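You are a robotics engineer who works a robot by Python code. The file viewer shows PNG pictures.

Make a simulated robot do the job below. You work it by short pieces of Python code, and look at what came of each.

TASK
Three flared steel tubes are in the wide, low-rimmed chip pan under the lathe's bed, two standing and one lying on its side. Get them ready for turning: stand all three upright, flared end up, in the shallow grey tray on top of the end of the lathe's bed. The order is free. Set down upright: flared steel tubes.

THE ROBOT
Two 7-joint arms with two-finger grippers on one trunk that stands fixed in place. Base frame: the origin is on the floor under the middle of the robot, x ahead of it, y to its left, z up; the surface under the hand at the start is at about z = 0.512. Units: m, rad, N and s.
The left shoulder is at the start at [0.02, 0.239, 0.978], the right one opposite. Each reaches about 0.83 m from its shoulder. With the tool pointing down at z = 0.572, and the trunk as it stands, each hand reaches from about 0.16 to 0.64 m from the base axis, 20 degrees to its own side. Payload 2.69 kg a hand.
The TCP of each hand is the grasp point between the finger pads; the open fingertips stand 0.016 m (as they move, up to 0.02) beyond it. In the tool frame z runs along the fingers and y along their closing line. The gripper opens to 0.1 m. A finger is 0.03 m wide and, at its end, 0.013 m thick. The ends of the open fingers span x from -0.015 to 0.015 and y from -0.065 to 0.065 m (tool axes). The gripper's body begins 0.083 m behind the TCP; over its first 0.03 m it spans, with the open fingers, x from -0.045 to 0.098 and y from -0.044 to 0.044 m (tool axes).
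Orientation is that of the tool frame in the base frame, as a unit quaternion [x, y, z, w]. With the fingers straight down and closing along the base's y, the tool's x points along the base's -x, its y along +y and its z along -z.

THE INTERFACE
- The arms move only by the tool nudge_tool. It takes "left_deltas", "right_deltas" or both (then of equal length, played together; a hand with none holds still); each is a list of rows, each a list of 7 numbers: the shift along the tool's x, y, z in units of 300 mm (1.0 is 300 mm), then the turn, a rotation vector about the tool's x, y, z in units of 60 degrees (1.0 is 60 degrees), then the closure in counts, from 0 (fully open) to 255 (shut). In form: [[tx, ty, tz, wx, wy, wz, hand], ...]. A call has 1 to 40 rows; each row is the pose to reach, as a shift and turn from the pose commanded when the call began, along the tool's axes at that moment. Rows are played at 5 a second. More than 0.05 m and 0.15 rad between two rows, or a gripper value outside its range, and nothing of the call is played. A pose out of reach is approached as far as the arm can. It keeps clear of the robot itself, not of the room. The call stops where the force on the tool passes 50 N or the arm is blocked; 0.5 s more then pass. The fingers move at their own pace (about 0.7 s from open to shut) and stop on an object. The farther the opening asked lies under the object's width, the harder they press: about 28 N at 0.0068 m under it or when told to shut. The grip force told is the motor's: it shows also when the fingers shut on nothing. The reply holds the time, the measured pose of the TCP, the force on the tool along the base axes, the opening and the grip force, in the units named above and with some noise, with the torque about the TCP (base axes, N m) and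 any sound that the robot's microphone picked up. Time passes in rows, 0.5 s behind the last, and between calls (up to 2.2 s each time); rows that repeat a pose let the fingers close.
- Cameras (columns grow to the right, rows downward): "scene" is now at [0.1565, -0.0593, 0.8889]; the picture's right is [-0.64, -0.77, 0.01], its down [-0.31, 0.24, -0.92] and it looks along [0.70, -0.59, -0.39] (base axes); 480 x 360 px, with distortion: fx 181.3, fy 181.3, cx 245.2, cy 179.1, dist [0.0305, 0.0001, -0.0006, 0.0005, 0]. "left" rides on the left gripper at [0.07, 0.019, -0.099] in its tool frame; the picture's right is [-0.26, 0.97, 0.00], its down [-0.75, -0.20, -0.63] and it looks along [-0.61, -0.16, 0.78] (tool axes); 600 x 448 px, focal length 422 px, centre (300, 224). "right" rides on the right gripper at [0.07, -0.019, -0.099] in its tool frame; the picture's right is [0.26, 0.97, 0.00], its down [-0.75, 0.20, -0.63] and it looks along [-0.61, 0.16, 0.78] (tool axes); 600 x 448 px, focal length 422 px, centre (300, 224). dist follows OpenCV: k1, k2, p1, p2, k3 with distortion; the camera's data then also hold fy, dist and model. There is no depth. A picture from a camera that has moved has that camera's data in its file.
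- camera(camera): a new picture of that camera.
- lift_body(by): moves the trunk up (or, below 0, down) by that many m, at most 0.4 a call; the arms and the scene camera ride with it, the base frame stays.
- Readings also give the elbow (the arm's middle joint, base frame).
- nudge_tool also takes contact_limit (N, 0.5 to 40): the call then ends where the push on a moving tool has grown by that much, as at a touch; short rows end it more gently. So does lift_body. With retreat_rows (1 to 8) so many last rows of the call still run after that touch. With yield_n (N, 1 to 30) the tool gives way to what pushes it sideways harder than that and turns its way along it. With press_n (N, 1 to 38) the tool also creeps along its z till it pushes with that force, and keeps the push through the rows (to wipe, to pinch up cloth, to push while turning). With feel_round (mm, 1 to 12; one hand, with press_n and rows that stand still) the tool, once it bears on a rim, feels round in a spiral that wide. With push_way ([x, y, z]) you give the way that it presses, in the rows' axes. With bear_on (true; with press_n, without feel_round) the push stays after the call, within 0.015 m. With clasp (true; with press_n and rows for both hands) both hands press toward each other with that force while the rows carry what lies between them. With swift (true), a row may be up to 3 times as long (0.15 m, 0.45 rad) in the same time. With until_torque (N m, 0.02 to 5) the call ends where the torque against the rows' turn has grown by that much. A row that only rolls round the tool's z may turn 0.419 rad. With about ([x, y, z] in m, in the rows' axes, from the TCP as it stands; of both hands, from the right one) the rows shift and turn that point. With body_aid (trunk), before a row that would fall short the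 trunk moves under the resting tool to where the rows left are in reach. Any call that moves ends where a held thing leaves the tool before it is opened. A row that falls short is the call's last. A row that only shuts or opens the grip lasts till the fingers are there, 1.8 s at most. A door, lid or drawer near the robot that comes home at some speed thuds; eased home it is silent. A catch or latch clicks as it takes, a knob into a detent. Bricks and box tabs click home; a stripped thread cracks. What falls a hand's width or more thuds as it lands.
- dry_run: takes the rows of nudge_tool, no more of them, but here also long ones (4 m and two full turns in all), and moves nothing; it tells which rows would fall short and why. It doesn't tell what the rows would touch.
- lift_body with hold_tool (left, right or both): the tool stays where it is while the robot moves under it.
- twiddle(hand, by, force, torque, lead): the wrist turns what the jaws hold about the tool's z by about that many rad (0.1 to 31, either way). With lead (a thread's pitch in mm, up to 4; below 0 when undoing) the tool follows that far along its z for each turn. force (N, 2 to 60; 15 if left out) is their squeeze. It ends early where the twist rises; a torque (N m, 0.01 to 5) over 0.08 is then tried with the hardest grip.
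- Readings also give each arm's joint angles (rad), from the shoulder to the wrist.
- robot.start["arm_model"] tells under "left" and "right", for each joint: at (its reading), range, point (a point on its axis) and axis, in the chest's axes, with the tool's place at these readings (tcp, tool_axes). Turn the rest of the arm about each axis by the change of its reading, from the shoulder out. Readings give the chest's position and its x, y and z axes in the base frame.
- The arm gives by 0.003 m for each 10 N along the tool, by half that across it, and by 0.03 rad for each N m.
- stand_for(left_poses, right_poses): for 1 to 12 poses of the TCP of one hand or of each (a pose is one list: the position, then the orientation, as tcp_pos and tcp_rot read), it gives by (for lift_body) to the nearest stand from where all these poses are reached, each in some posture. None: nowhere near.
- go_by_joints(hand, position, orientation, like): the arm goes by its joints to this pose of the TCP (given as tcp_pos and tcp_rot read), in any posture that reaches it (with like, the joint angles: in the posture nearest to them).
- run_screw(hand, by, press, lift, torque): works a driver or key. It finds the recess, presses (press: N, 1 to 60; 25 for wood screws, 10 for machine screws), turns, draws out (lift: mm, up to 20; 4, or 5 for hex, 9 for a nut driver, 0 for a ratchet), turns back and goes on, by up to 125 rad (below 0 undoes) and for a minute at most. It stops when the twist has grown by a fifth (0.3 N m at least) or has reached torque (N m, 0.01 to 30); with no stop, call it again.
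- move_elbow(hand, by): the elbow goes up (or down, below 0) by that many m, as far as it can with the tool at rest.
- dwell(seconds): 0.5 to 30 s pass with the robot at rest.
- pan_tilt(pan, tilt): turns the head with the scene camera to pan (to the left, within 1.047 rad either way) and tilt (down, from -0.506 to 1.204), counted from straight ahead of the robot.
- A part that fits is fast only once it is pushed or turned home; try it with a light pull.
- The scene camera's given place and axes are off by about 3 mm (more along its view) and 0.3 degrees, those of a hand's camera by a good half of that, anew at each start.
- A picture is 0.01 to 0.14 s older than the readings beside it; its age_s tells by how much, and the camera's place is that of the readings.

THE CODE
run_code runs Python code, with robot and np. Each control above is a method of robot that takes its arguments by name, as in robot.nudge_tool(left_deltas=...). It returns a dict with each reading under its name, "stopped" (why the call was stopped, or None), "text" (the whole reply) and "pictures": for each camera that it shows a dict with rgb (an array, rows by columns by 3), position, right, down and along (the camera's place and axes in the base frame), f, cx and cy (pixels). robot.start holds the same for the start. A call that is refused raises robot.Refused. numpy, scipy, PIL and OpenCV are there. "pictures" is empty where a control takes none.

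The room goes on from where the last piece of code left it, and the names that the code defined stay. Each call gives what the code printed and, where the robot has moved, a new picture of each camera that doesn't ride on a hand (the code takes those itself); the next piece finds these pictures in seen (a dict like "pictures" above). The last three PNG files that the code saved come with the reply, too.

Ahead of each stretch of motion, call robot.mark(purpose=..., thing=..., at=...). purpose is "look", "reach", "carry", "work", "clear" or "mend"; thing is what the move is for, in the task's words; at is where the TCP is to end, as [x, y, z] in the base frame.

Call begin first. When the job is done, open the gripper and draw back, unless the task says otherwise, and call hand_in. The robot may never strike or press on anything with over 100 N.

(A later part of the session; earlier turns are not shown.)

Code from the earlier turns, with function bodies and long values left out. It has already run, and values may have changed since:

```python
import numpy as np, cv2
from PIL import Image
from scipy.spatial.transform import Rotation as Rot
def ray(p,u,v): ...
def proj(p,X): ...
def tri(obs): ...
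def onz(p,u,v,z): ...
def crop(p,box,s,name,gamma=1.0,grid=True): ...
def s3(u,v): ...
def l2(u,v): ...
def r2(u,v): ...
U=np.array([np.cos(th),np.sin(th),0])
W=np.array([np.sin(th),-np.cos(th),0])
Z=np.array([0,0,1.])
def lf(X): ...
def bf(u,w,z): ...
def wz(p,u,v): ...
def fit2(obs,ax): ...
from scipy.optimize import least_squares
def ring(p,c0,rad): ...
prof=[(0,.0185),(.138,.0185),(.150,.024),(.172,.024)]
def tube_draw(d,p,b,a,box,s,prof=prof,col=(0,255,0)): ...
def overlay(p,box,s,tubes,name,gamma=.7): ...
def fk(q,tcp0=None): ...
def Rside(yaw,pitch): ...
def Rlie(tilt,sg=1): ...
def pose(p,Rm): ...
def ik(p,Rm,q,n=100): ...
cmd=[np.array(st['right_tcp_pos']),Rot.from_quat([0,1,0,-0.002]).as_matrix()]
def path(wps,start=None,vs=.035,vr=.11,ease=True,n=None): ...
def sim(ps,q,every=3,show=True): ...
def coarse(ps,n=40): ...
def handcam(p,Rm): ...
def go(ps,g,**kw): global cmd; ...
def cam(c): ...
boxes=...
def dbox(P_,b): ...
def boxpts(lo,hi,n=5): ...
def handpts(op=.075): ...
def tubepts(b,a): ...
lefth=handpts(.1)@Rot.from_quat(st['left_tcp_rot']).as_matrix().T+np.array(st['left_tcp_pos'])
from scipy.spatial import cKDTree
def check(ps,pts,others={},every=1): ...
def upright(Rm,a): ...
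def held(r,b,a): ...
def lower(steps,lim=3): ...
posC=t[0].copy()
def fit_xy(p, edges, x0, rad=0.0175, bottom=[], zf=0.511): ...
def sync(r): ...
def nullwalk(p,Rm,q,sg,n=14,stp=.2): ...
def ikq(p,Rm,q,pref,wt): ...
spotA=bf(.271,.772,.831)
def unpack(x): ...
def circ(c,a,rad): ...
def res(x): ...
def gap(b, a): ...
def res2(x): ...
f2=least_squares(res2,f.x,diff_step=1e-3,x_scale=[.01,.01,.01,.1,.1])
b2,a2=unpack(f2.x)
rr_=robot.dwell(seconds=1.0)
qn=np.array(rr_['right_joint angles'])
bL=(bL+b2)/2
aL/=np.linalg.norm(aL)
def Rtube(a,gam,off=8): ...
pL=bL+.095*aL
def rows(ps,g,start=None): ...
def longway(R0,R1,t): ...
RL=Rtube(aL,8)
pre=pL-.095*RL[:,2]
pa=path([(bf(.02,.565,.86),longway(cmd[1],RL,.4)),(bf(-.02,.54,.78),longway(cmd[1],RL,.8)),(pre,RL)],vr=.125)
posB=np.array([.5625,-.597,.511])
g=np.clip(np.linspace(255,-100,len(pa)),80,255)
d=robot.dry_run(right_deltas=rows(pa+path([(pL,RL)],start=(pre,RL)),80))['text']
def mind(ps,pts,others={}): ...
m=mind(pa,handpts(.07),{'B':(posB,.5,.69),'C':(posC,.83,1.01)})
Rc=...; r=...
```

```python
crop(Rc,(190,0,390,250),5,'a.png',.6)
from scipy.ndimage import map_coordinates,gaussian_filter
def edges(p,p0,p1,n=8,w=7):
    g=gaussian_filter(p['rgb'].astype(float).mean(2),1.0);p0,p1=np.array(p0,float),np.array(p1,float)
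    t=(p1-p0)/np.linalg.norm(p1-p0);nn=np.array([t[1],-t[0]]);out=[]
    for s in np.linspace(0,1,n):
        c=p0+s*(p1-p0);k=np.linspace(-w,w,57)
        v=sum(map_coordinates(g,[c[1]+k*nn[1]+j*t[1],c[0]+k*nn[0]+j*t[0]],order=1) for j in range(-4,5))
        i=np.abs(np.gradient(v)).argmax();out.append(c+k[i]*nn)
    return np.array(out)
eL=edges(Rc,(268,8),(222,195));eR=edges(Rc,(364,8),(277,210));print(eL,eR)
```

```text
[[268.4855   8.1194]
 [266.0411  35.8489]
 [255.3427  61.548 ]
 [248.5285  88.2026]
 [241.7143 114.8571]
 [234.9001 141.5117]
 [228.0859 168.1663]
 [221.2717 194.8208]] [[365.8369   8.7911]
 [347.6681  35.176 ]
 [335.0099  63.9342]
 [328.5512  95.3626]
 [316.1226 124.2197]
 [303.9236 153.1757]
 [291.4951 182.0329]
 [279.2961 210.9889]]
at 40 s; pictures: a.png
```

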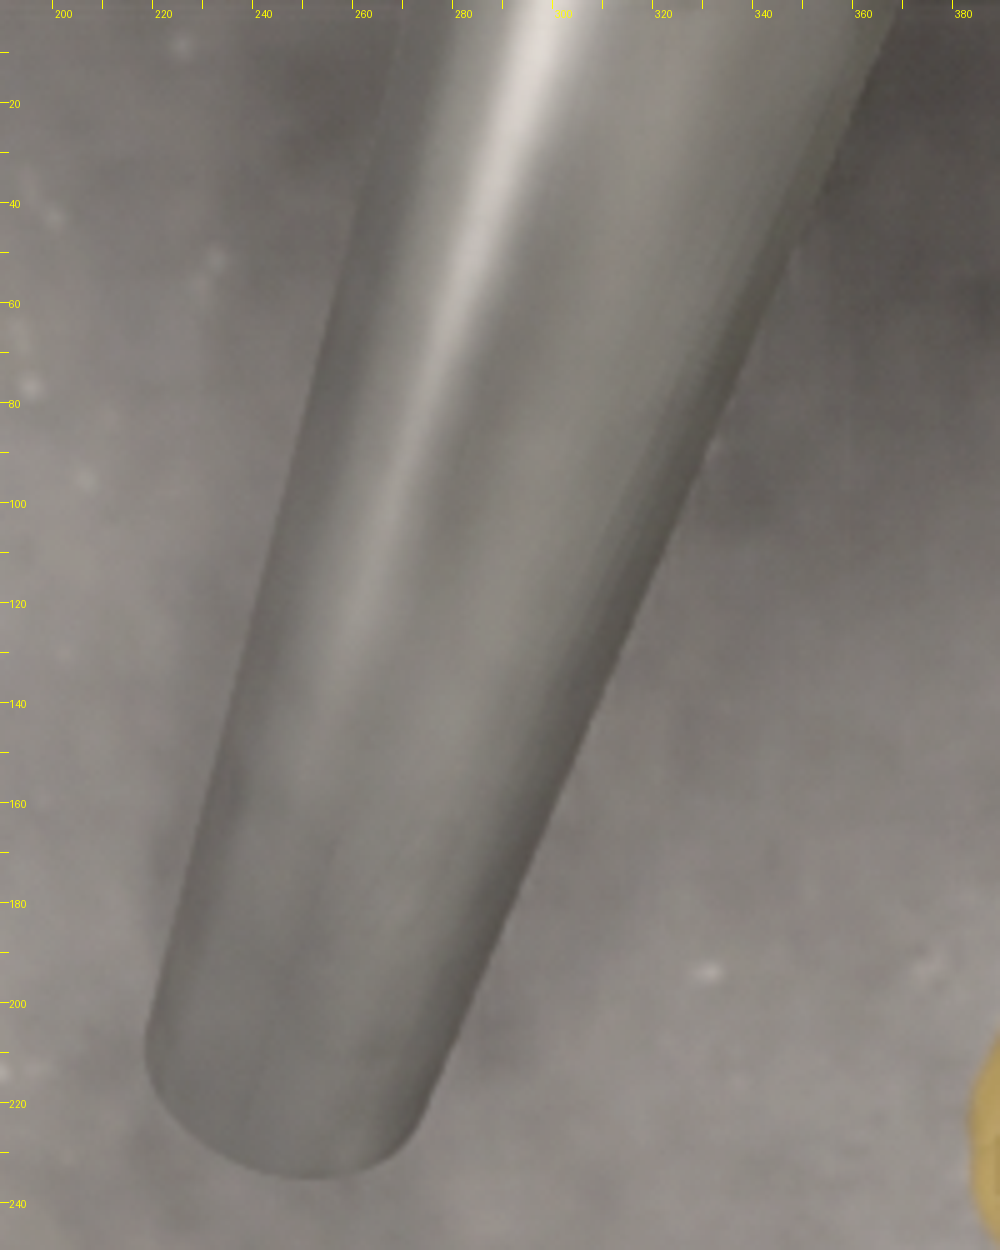

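```python
def debias(p,r):
    Rm=Rot.from_quat(r['right_tcp_rot']).as_matrix();q=dict(p);q['position']=p['position']+.0018*Rm[:,1];return q
Rb=debias(Rc,r)
he=[tuple(x) for x in eL[[2,3,4,5,6,7]]]+[tuple(x) for x in eR[[0,3,4,5,6,7]]]
def res3(x,ws=.4):
    b,a=unpack(x);out=[ws*v for v in res(x)]
    for u,v in he:
        o,d=ray(Rb,u,v);n=np.cross(d,a);n/=np.linalg.norm(n);out.append((abs(n@(b-o))-x[5])*2500)
    c0=proj(Rb,circ(b,a,x[5]))
    for u,v in[(222,220),(235,231.5),(252,235.3),(268,231)]:out.append(.8*np.min(np.hypot(c0[:,0]-u,c0[:,1]-v)))
    out.append((x[5]-.0175)*3000)
    return out
f=least_squares(res3,np.r_[f2.x,.0175],diff_step=1e-3,x_scale=[.01,.01,.01,.1,.1,.001]);print(f.x,np.degrees(f.x[3:5]),np.round(f.fun,1))
bL,aL=unpack(f.x);print('gap',gap(bL,aL))
sync(r)
RL=Rtube(aL,8,7);pL=bL+.096*aL;print(lf(pL),cmd[1].T@(pL-cmd[0]))
pin=path([(pL-.04*RL[:,2],RL),(pL,RL)],vs=.02)
check(pin[-3:],handpts(.068))
bT=RL.T@(bL-pL);aT=RL.T@aL
RpA=upright(Rside(-10,7),aT);pAp=spotA-RpA@bT
l1=pL+.045*Z
R0=RL
def lw(t):return longway(RpA,R0,1-t)
pc=path([(l1,RL),(bf(-.05,.53,.74),lw(.12)),(bf(-.01,.55,.88),lw(.55)),(bf(.06,.59,.97),lw(.92)),(bf(.222,.725,.985),RpA),(pAp+.014*Z,RpA)],start=(pL,RL),vs=.032,vr=.115)
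print(len(pc),mind(pc[2:],np.vstack([handpts(.033),tubepts(bT,aT)]),{'B':(posB,.5,.69),'C':(posC,.83,1.01)}))
q=sim(pin+pc,np.array(r['right_joint angles']),3)
print(robot.dry_run(right_deltas=rows(coarse(pin,3)+coarse(pc,37),80))['text'])
overlay(Rb,(0,0,600,448),2,[(bL,aL)],'b.png',.8)
overlay(cam('scene'),(240,130,400,290),6,[(bL,aL)],'a.png')
```

```text
[-0.0085  0.5558  0.5255  0.4856  0.428   0.0181] [27.8203 24.5244] [-1.9 -1.1 -0.3  0.3  1.4  1.1  0.7  0.6  0.7  0.6  0.4  0.9  0.5  1.
 -0.9  0.5  0.4  0.3  0.2  0.  -0.1  0.7  0.2 -0.1  0.  -0.3 -0.2  0.4
  0.7  0.5  0.3  1.9]
gap 0.0062731422545596605
[-0.0857  0.515   0.5653] [ 0.001  -0.0015  0.0939]
0 [-0.082  0.516  0.577] {'rimF': 0.021, 'rimR': 0.015, 'floor': 0.038}
1 [-0.085  0.515  0.568] {'rimF': 0.02, 'rimR': 0.011, 'floor': 0.029}
2 [-0.086  0.515  0.565] {'rimF': 0.02, 'rimR': 0.01, 'floor': 0.026}
44 {'bed': 0.017, 'foot': 0.114, 'rimF': 0.052, 'rimR': 0.048, 'floor': 0.052, 'carriage': 0.311, 'trF': 0.026, 'trR': 0.026, 'block': 0.079, 'left': 0.146, 'B': 0.188, 'C': 0.032}
0 [-0.06  0.51  0.65] q [ 2.14  1.05  0.4   2.07  1.51  1.15 -2.66] el [-0.22  0.5   1.04] wr [0.   0.51 0.85] 
3 [-0.07  0.52  0.61] q [ 2.    1.02  0.4   1.98  1.49  1.07 -2.62] el [-0.2   0.51  1.02] wr [-0.    0.52  0.8 ] 
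6 [-0.08  0.52  0.57] q [ 1.87  1.    0.4   1.91  1.44  0.97 -2.6 ] el [-0.19  0.52  1.  ] wr [-0.02  0.52  0.76] 
9 [-0.09  0.51  0.59] q [ 1.96  1.03  0.38  1.96  1.45  1.03 -2.62] el [-0.21  0.51  1.02] wr [-0.02  0.52  0.78] 
12 [-0.07  0.52  0.68] q [ 2.29  1.2   0.38  2.    1.7   1.25 -2.72] el [-0.27  0.49  1.04] wr [-0.02  0.55  0.88] 
15 [-0.05  0.53  0.75] q [ 2.46  1.29  0.45  1.89  1.97  1.41 -2.69] el [-0.29  0.48  1.04] wr [-0.04  0.59  0.95] 
18 [-0.04  0.54  0.79] q [ 2.57  1.42  0.48  1.81  2.13  1.47 -2.56] el [-0.32  0.46  1.02] wr [-0.07  0.62  0.98] 
21 [-0.03  0.54  0.82] q [ 2.67  1.58  0.53  1.79  2.2   1.49 -2.35] el [-0.35  0.45  0.98] wr [-0.11  0.63  0.99] 
24 [-0.02  0.54  0.85] q [ 2.71  1.78  0.64  1.82  2.2   1.47 -2.08] el [-0.36  0.42  0.92] wr [-0.15  0.62  0.99] 
27 [-0.01  0.55  0.87] q [ 2.7   1.94  0.76  1.9   2.17  1.35 -1.81] el [-0.37  0.4   0.88] wr [-0.18  0.6   0.98] 
30 [-0.    0.55  0.9 ] q [ 2.67  2.06  0.86  2.03  2.1   1.15 -1.51] el [-0.38  0.38  0.85] wr [-0.19  0.57  0.98] 
33 [0.01 0.56 0.92] q [ 2.61  2.12  0.93  2.18  1.93  0.89 -1.13] el [-0.39  0.36  0.84] wr [-0.19  0.53  0.98] 
36 [0.03 0.57 0.95] q [ 2.51  2.08  0.96  2.34  1.5   0.62 -0.48] el [-0.4   0.36  0.86] wr [-0.16  0.49  0.98] 
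39 [0.05 0.58 0.97] q [2.71 2.01 0.74 2.45 0.76 0.73 0.42] el [-0.37  0.39  0.86] wr [-0.11  0.46  0.99] 
42 [0.11 0.63 0.98] q [2.83 1.42 0.34 2.32 0.18 0.83 1.48] el [-0.33  0.45  1.02] wr [-0.03  0.48  1.  ] 
45 [0.18 0.69 0.98] q [2.47 1.   0.54 2.01 0.14 0.84 1.92] el [-0.23  0.48  1.11] wr [0.05 0.53 1.01] 
48 [0.25 0.75 0.97] q [2.23 0.76 0.66 1.63 0.19 0.76 2.06] el [-0.14  0.49  1.11] wr [0.13 0.58 1.  ] 
51 [0.27 0.77 0.94] q [2.08 0.68 0.7  1.45 0.12 0.7  2.13] el [-0.1   0.5   1.08] wr [0.15 0.61 0.97] 
every row is in reach
at 40 s; pictures: scene, b.png, a.png
```

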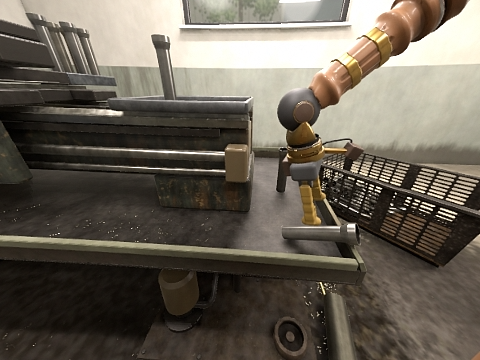

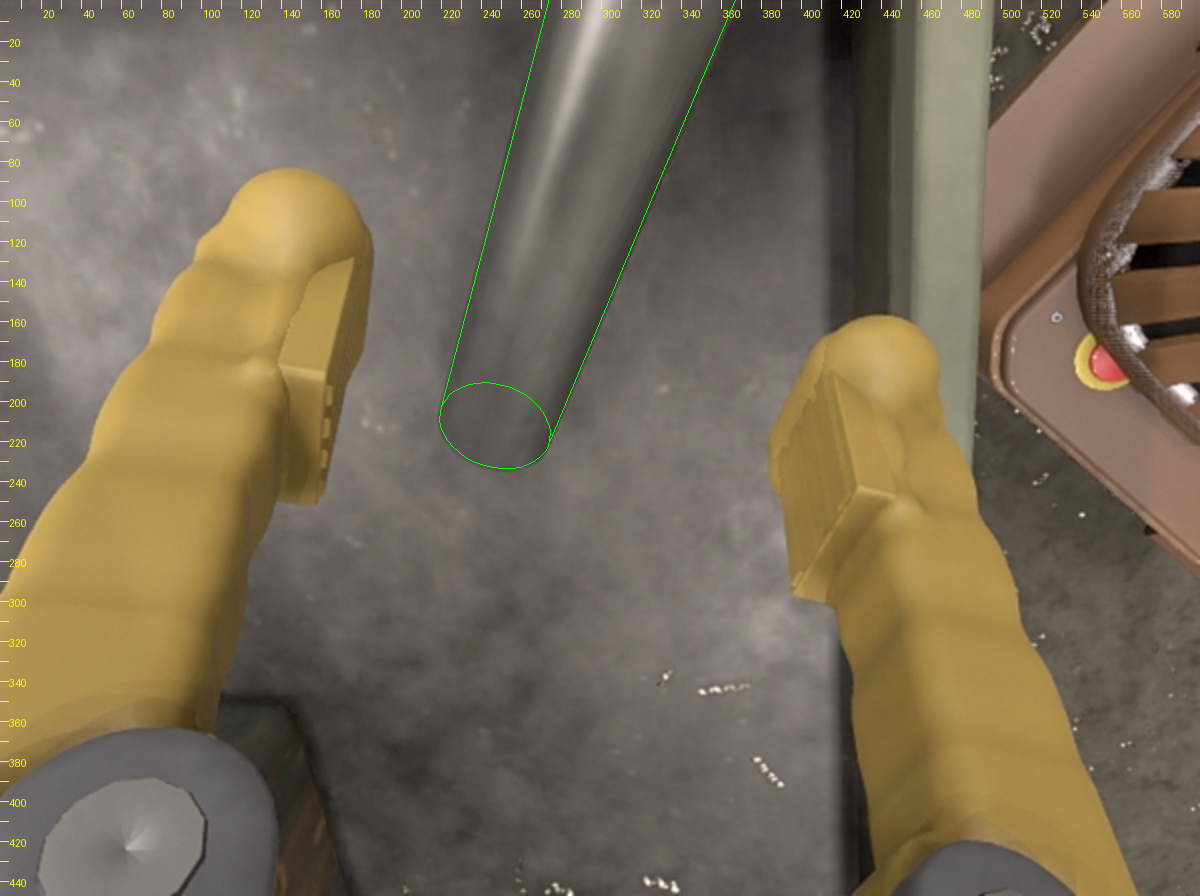

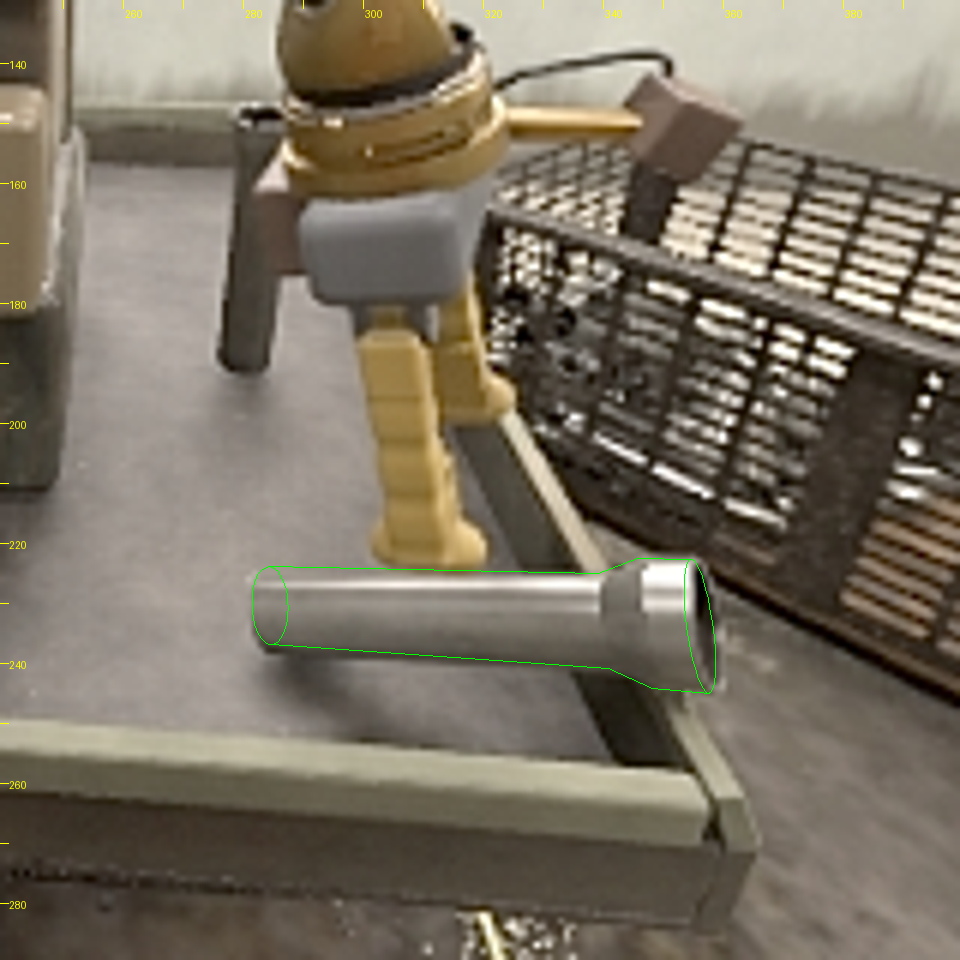

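```python
prof[:]=[(0,.018),(.142,.018),(.156,.024),(.174,.024)]
d=robot.dry_run(right_deltas=rows(pin,80))['text'];print(d)
if d.startswith('every'):
    r=go(pin,[80]*(len(pin)-2)+[95,110])
    Rc=cam('right');Rb=debias(Rc,r)
    overlay(Rb,(0,0,600,448),2,[(bL,aL)],'b.png',.8)
    overlay(cam('scene'),(240,150,400,290),6,[(bL,aL)],'a.png')
```

```text
every row is in reach
stopped None | t 42.1 tcp(lathe) [-0.0849  0.5166  0.5661] err [ 0.0017 -0.0005  0.0008] rot err [0.0032 0.0039 0.0042]
F [-0.4, 0.1, 0.2] T [-0.02, -0.02, -0.02] w 0.0563 grip 0.1 q [1.869, 0.984, 0.393, 1.901, 1.457, 0.965, -2.618] elbow [-0.2043  0.5016  1.0065] chest [0.0165, 0.0001, 0.978]
> right joints allow a turn about the tool's z of: [5.585, -0.349]
at 42 s; pictures: scene, b.png, a.png
```

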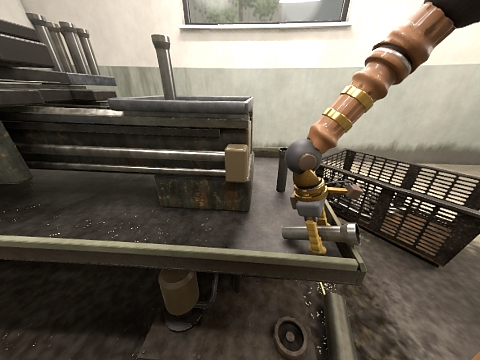

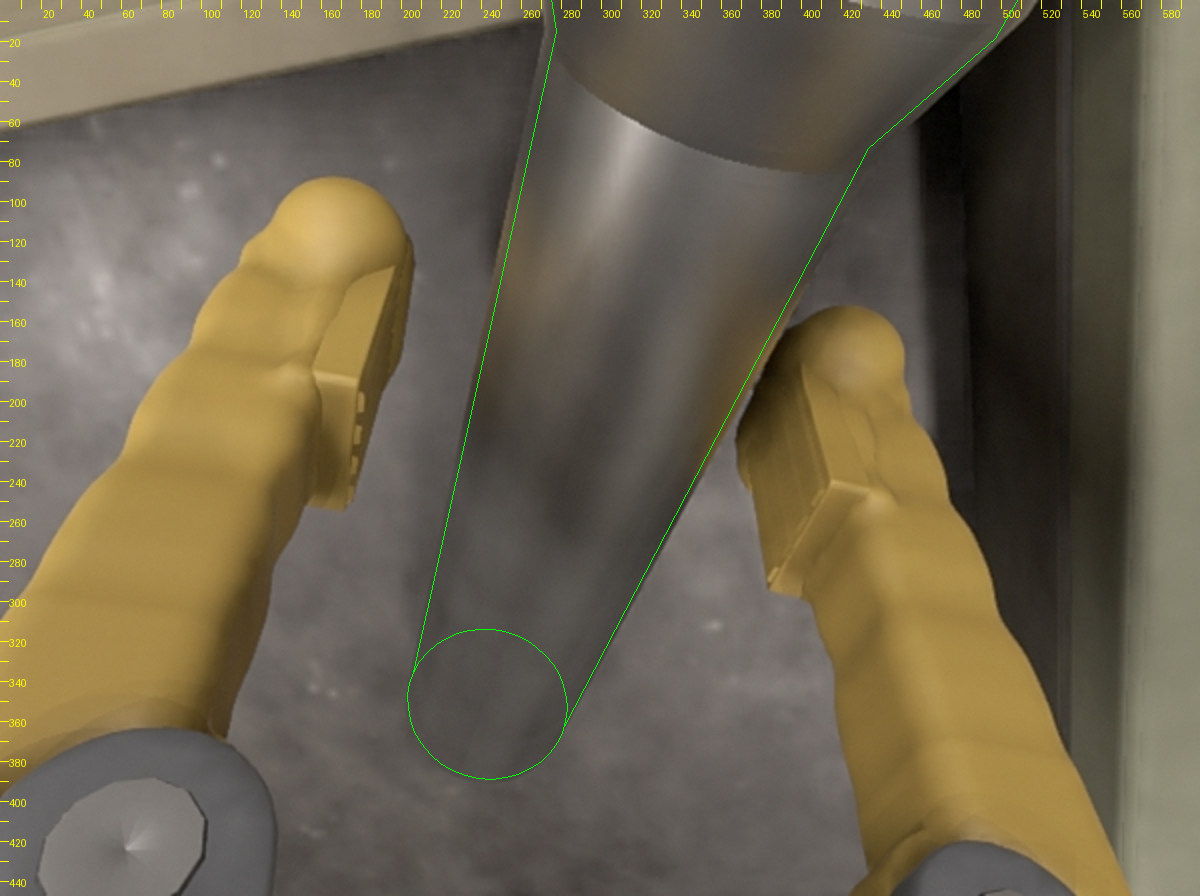

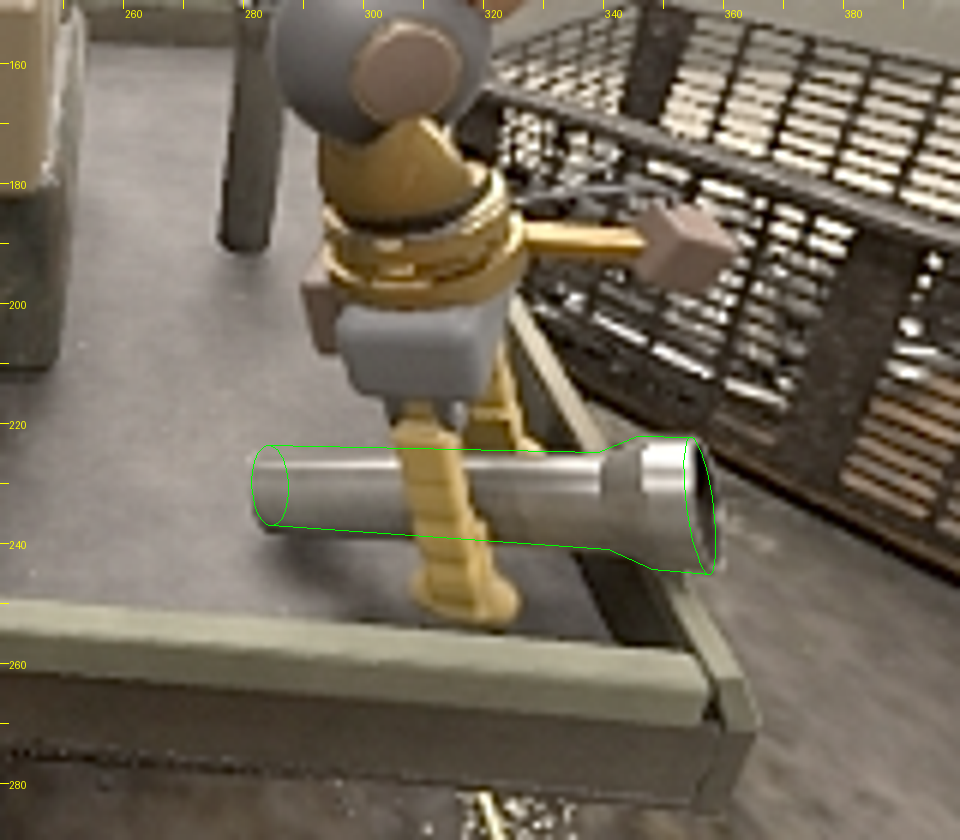

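```python
here=(cmd[0].copy(),cmd[1].copy())
r=go([here,here],[150,255])
Rg0=cam('right');rg0=r
pm=np.array(r['right_tcp_pos']);Rm_=Rot.from_quat(r['right_tcp_rot']).as_matrix()
bT=Rm_.T@(bL-pm);aT=Rm_.T@aL
pl=path([(cmd[0]+.04*Z+.008*U+.005*W,cmd[1])],vs=.018)
d=robot.dry_run(right_deltas=rows(pl,255))['text'];print(d)
if d.startswith('every') and r['right_gripper_width']>.028:
    r=go(pl,255)
    Rg1=cam('right')
    Image.fromarray(np.hstack([Rg0['rgb'],Rg1['rgb']])).resize((1600,597)).save('b.png')
    overlay(cam('scene'),(240,130,400,270),6,[held(r,bT,aT)],'a.png')
```

```text
stopped None | t 43.0 tcp(lathe) [-0.0853  0.5167  0.5658] err [ 0.0014 -0.0009  0.0005] rot err [-0.0003 -0.0008  0.0031]
F [-1.3, -0.5, 0.7] T [-0.02, 0.04, 0.02] w 0.0296 grip 27.9 q [1.871, 0.986, 0.391, 1.904, 1.447, 0.963, -2.609] elbow [-0.2043  0.5016  1.0065] chest [0.0165, 0.0001, 0.978]
> right joints allow a turn about the tool's z of: [5.585, -0.349]
every row is in reach
stopped None | t 44.6 tcp(lathe) [-0.0777  0.5194  0.6059] err [-0.0004  0.0004  0.0006] rot err [ 0.0003 -0.0025  0.0053]
F [-0.1, 0.2, -2.7] T [-0.01, 0.04, 0.01] w 0.0296 grip 27.7 q [2.009, 1.023, 0.375, 1.962, 1.499, 1.058, -2.648] elbow [-0.2222  0.4963  1.0306] chest [0.0166, 0.0, 0.978]
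> right joints allow a turn about the tool's z of: [5.585, -0.175]
at 45 s; pictures: scene, b.png, a.png
```

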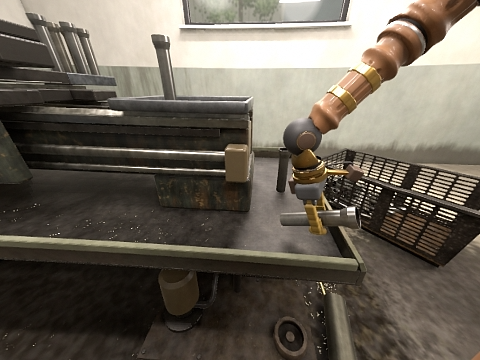

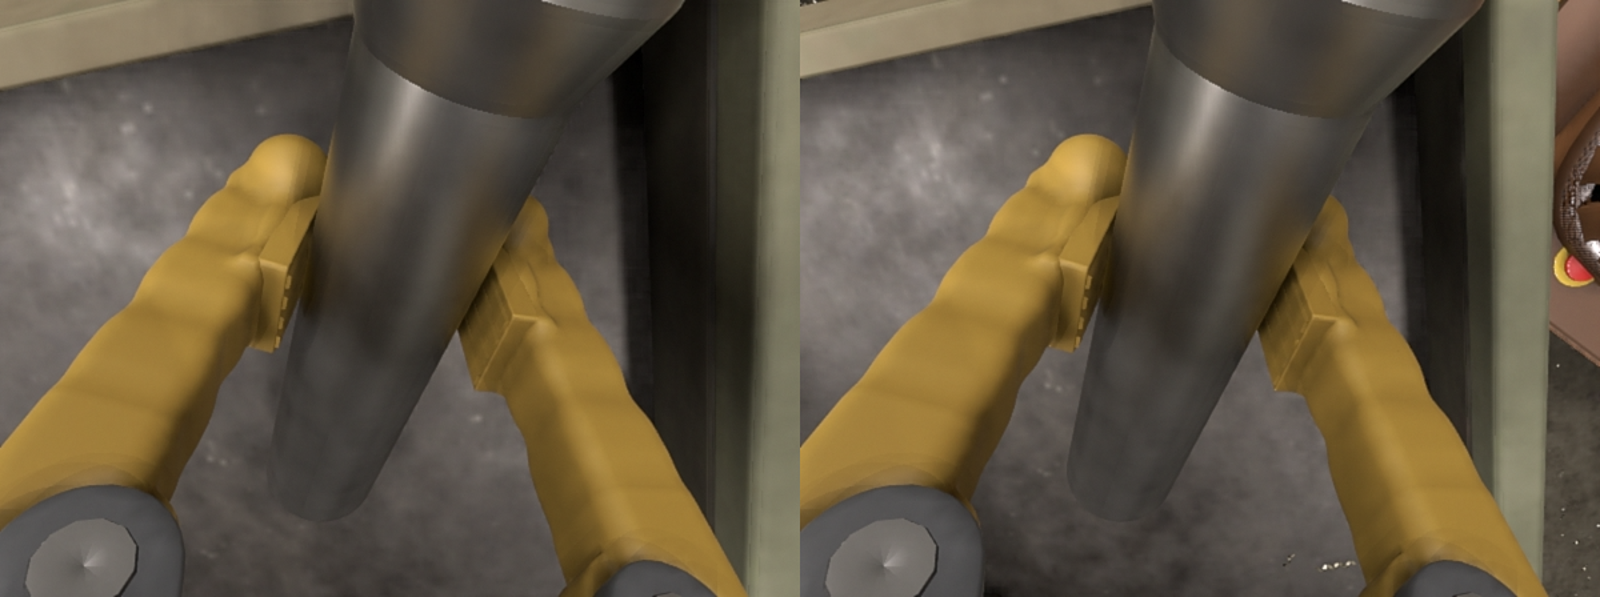

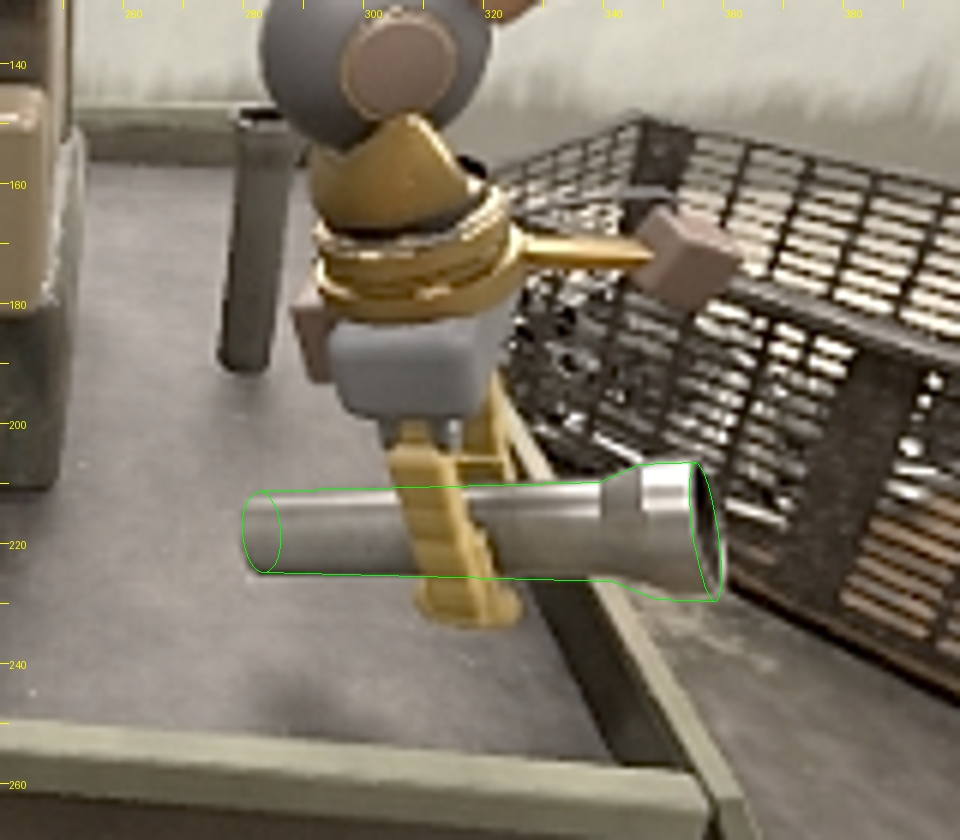

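```python
sync(r)
RpA=upright(Rside(-10,7),aT);pAp=spotA-RpA@bT;R0=cmd[1].copy()
def lw(t):return longway(RpA,R0,1-t)
pc=path([(bf(-.04,.555,.73),lw(.15)),(bf(-.01,.58,.87),lw(.58)),(bf(.06,.60,.968),lw(.93)),(bf(.222,.725,.982),RpA),(pAp+.016*Z,RpA)],vs=.032,vr=.118)
m=mind(pc[:-3],np.vstack([handpts(.033),tubepts(bT,aT)]),{'B':(posB,.5,.69),'C':(posC,.83,1.01)});print(len(pc),m,lf(pAp))
print(mind([(pAp,RpA)],handpts(.065),{'C':(posC,.83,1.01)}))
d=robot.dry_run(right_deltas=rows(pc,255))['text'] if len(pc)<=40 else 'long';print(d)
if d.startswith('every') and min(m.values())>.018:
    robot.mark(purpose='carry',thing='fallen flared steel tube',at=list(map(float,pAp)))
    r=go(pc,255)
    Rc=cam('right');Sc=cam('scene');Lc=cam('left')
    t=held(r,bT,aT);print(lf(t[0]),t[1])
    overlay(debias(Rc,r),(0,0,600,448),2,[t,(posC,Z)],'b.png',1)
    overlay(Sc,(100,10,280,130),6,[t,(posC,Z)],'a.png',.8)
    overlay(Lc,(0,200,360,448),3,[t,(posC,Z)],'c.png',.9)
```

```text
41 {'bed': 0.048, 'foot': 0.089, 'rimF': 0.053, 'rimR': 0.047, 'floor': 0.046, 'carriage': 0.338, 'trF': 0.024, 'trR': 0.024, 'block': 0.071, 'left': 0.146, 'B': 0.157, 'C': 0.062} [0.2718 0.7706 0.9262]
{'bed': 0.064, 'foot': 0.242, 'rimF': 0.36, 'rimR': 0.413, 'floor': 0.381, 'carriage': 0.297, 'trF': 0.037, 'trR': 0.05, 'block': 0.151, 'left': 0.178, 'C': 0.019}
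long
at 45 s; pictures: none, as the robot has not moved
```

```python
pc=path([(bf(-.04,.555,.73),lw(.15)),(bf(-.01,.58,.87),lw(.58)),(bf(.06,.60,.968),lw(.93)),(bf(.222,.725,.982),RpA),(pAp+.016*Z,RpA)],vs=.032,vr=.118,n=40)
d=robot.dry_run(right_deltas=rows(pc,255))['text'];print(d)
if d.startswith('every'):
    robot.mark(purpose='carry',thing='fallen flared steel tube',at=list(map(float,pAp)))
    r=go(pc,255)
    Rc=cam('right');Sc=cam('scene');Lc=cam('left')
    t=held(r,bT,aT);print(lf(t[0]),t[1])
    overlay(debias(Rc,r),(0,0,600,448),2,[t,(posC,Z)],'b.png',1)
    overlay(Sc,(100,10,280,130),6,[t,(posC,Z)],'a.png',.8)
    overlay(Lc,(0,200,360,448),3,[t,(posC,Z)],'c.png',.9)
```

```text
every row is in reach
stopped None | t 53.1 tcp(lathe) [0.2705 0.7762 0.9415] err [ 0.003  -0.0048 -0.0007] rot err [ 0.0016  0.0015 -0.0027]
F [-0.5, -0.8, -3.4] T [-0.01, 0.01, -0.02] w 0.0296 grip 28.0 q [2.016, 0.731, 0.833, 1.428, 0.147, 0.702, 1.997] elbow [-0.1225  0.4928  1.0698] chest [0.0178, 0.0005, 0.9768]
> right joints allow a turn about the tool's z of: [2.269, -4.014]
[0.2698 0.7773 0.8463] [ 0.0015 -0.0016  1.    ]
at 53 s; pictures: scene, b.png, a.png, c.png
```

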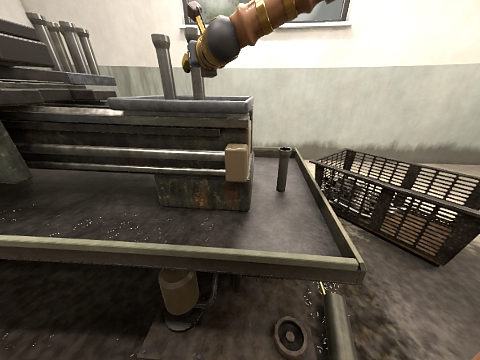

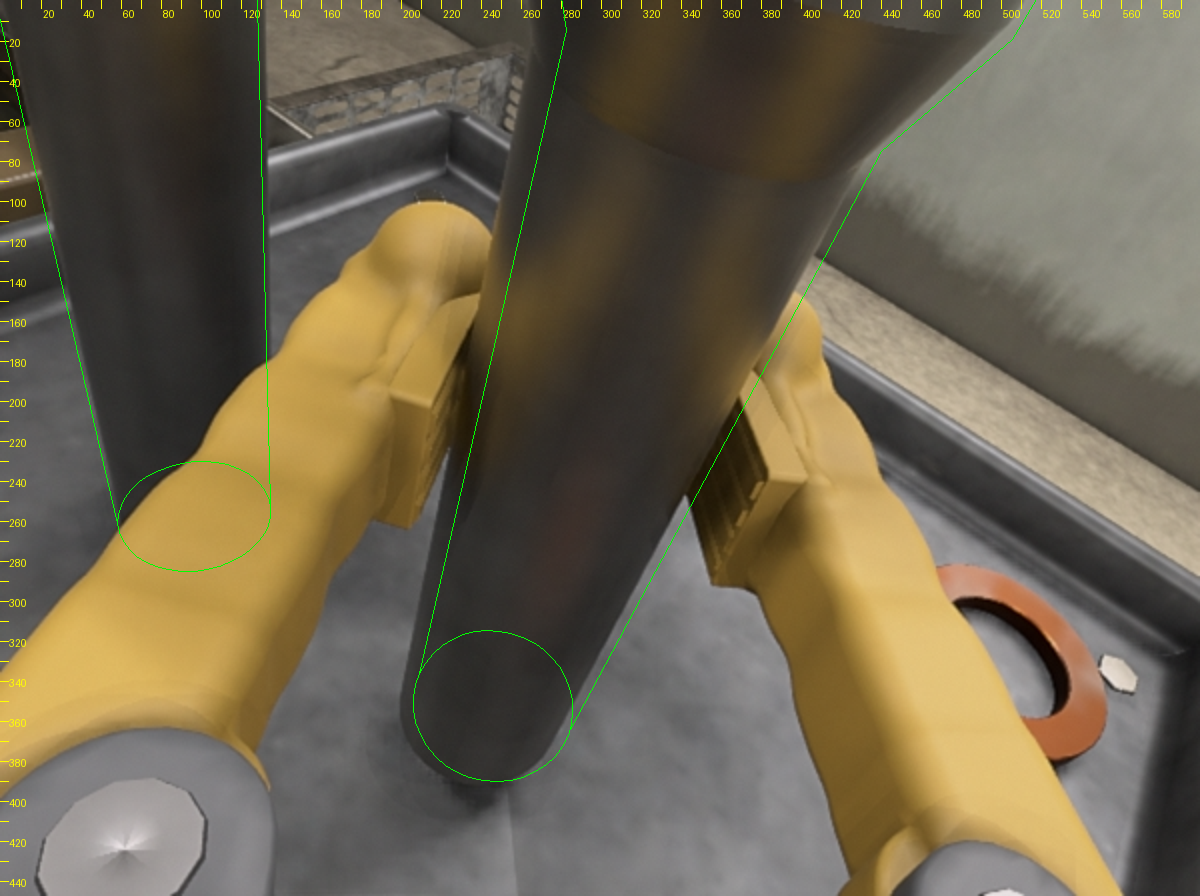

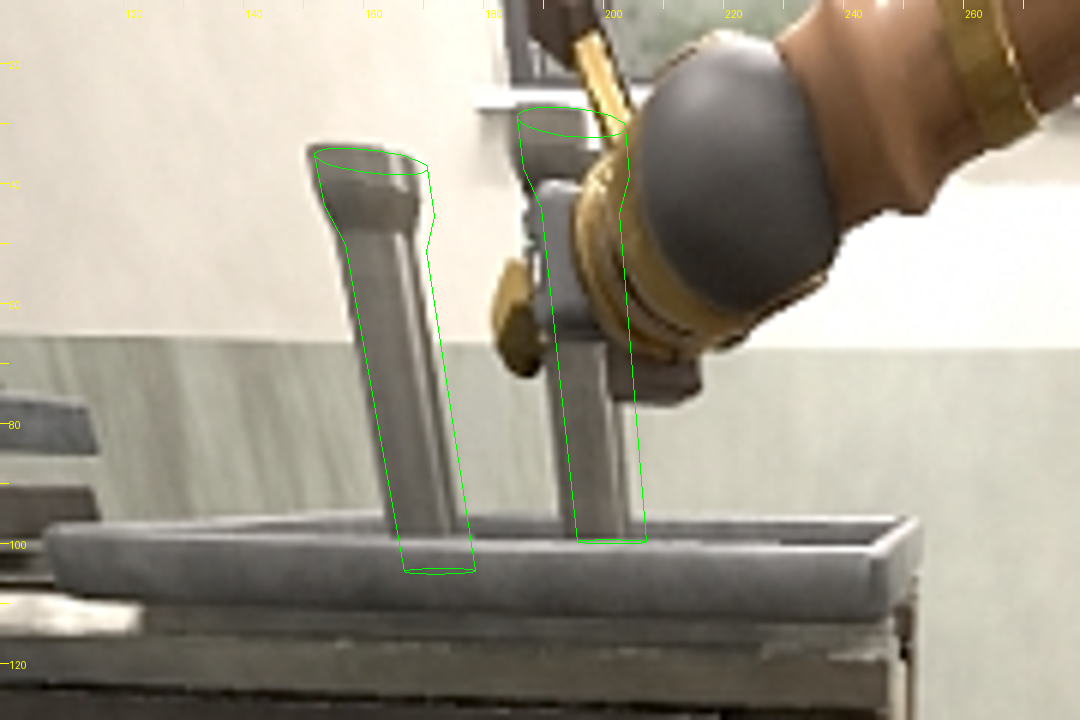

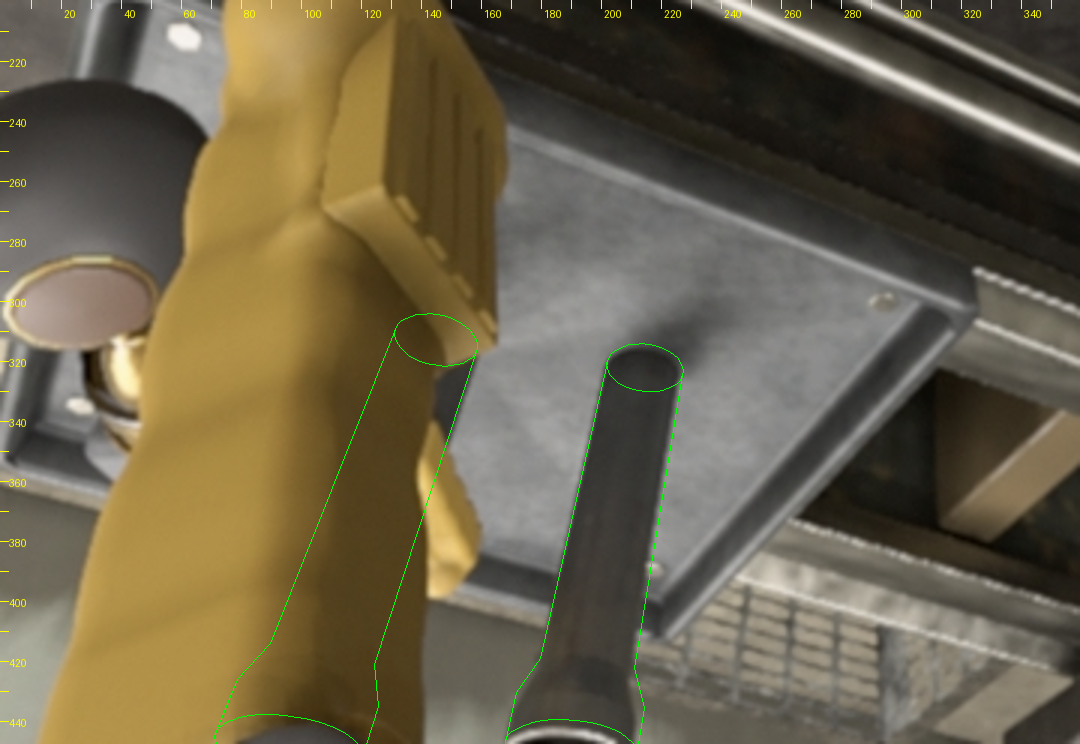

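```python
r=lower([.004]*2+[.0025]*2+[.0013]*12)
t=held(r,bT,aT);print(lf(t[0]),t[1])
Rc=cam('right');overlay(debias(Rc,r),(0,0,600,448),2,[t,(posC,Z)],'b.png',1)
```

```text
stopped stopped in row 9 (right hand): the force on the tool changed by as much as was asked; the commanded pose now lies on the row's line, as far along as the tool got | t 55.3 tcp(lathe) [0.2721 0.774  0.9281] err [ 0.0026 -0.0022  0.0145] rot err [ 0.0004  0.0044 -0.004 ]
F [0.0, -0.1, -2.6] T [-0.01, 0.03, -0.03] w 0.0296 grip 27.6 q [1.983, 0.733, 0.843, 1.433, 0.113, 0.717, 2.019] elbow [-0.1257  0.495   1.0622] chest [0.0177, 0.0006, 0.9768]
> right joints allow a turn about the tool's z of: [2.269, -4.014]
> stopped in row 9 (right hand): the force on the tool changed by as much as was asked; the commanded pose now lies on the row's line, as far along as the tool got
[0.271  0.7751 0.8329] [ 0.0044 -0.0004  1.    ]
at 55 s; pictures: scene, b.png
```

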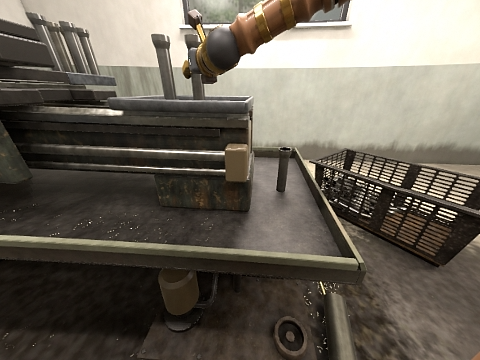

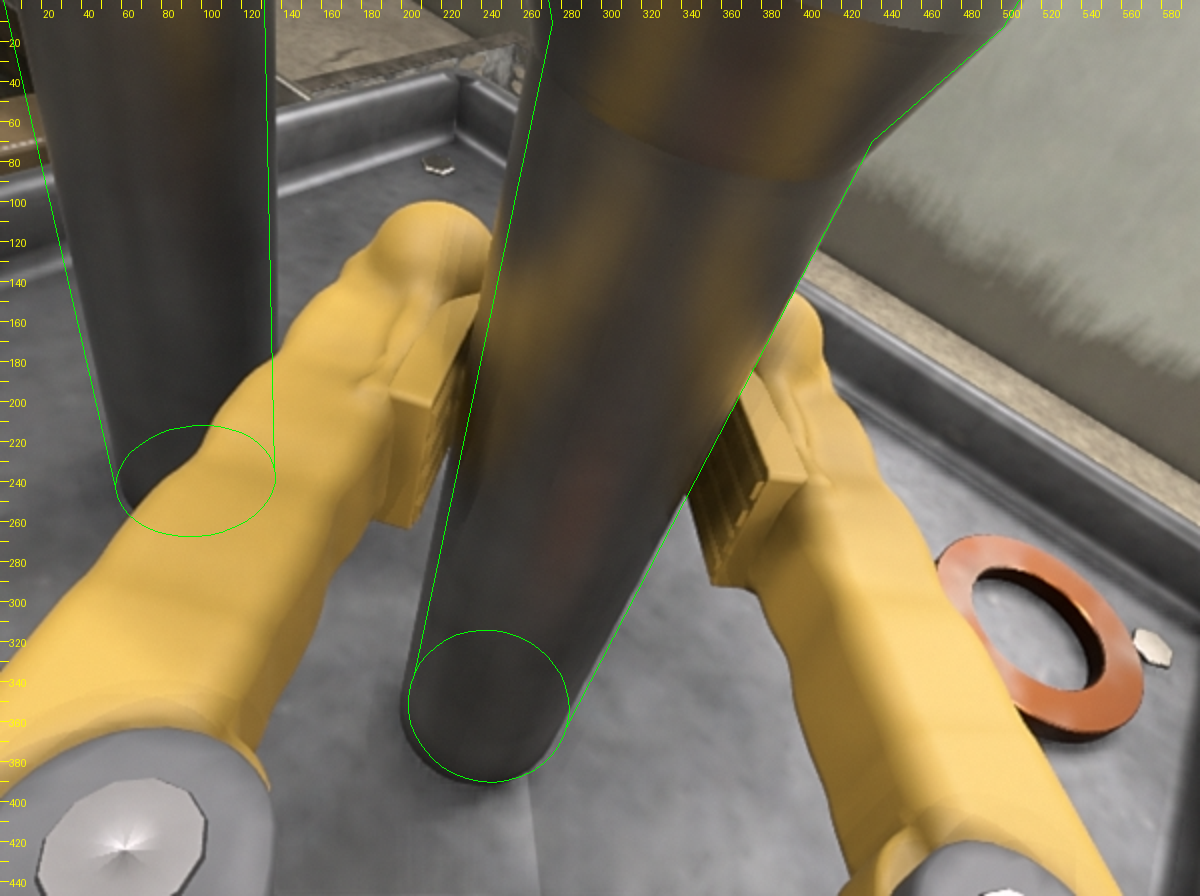

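```python
p_=(cmd[0]-.001*Z,cmd[1].copy())
r=go([p_,p_,p_],255);print(r.get('right_mean force'))
```

```text
stopped None | t 56.1 tcp(lathe) [0.2719 0.7742 0.9281] err [ 0.     -0.0002  0.001 ] rot err [ 0.0026 -0.0031 -0.0002]
F [0.3, -0.3, 0.5] T [0.02, -0.06, 0.0] w 0.0296 grip 28.2 q [1.981, 0.735, 0.845, 1.431, 0.11, 0.717, 2.021] elbow [-0.1257  0.495   1.0622] chest [0.0176, 0.0007, 0.9769]
> right joints allow a turn about the tool's z of: [2.269, -4.014]
[-0.18, 0.25, -0.76]
at 56 s; pictures: scene
```

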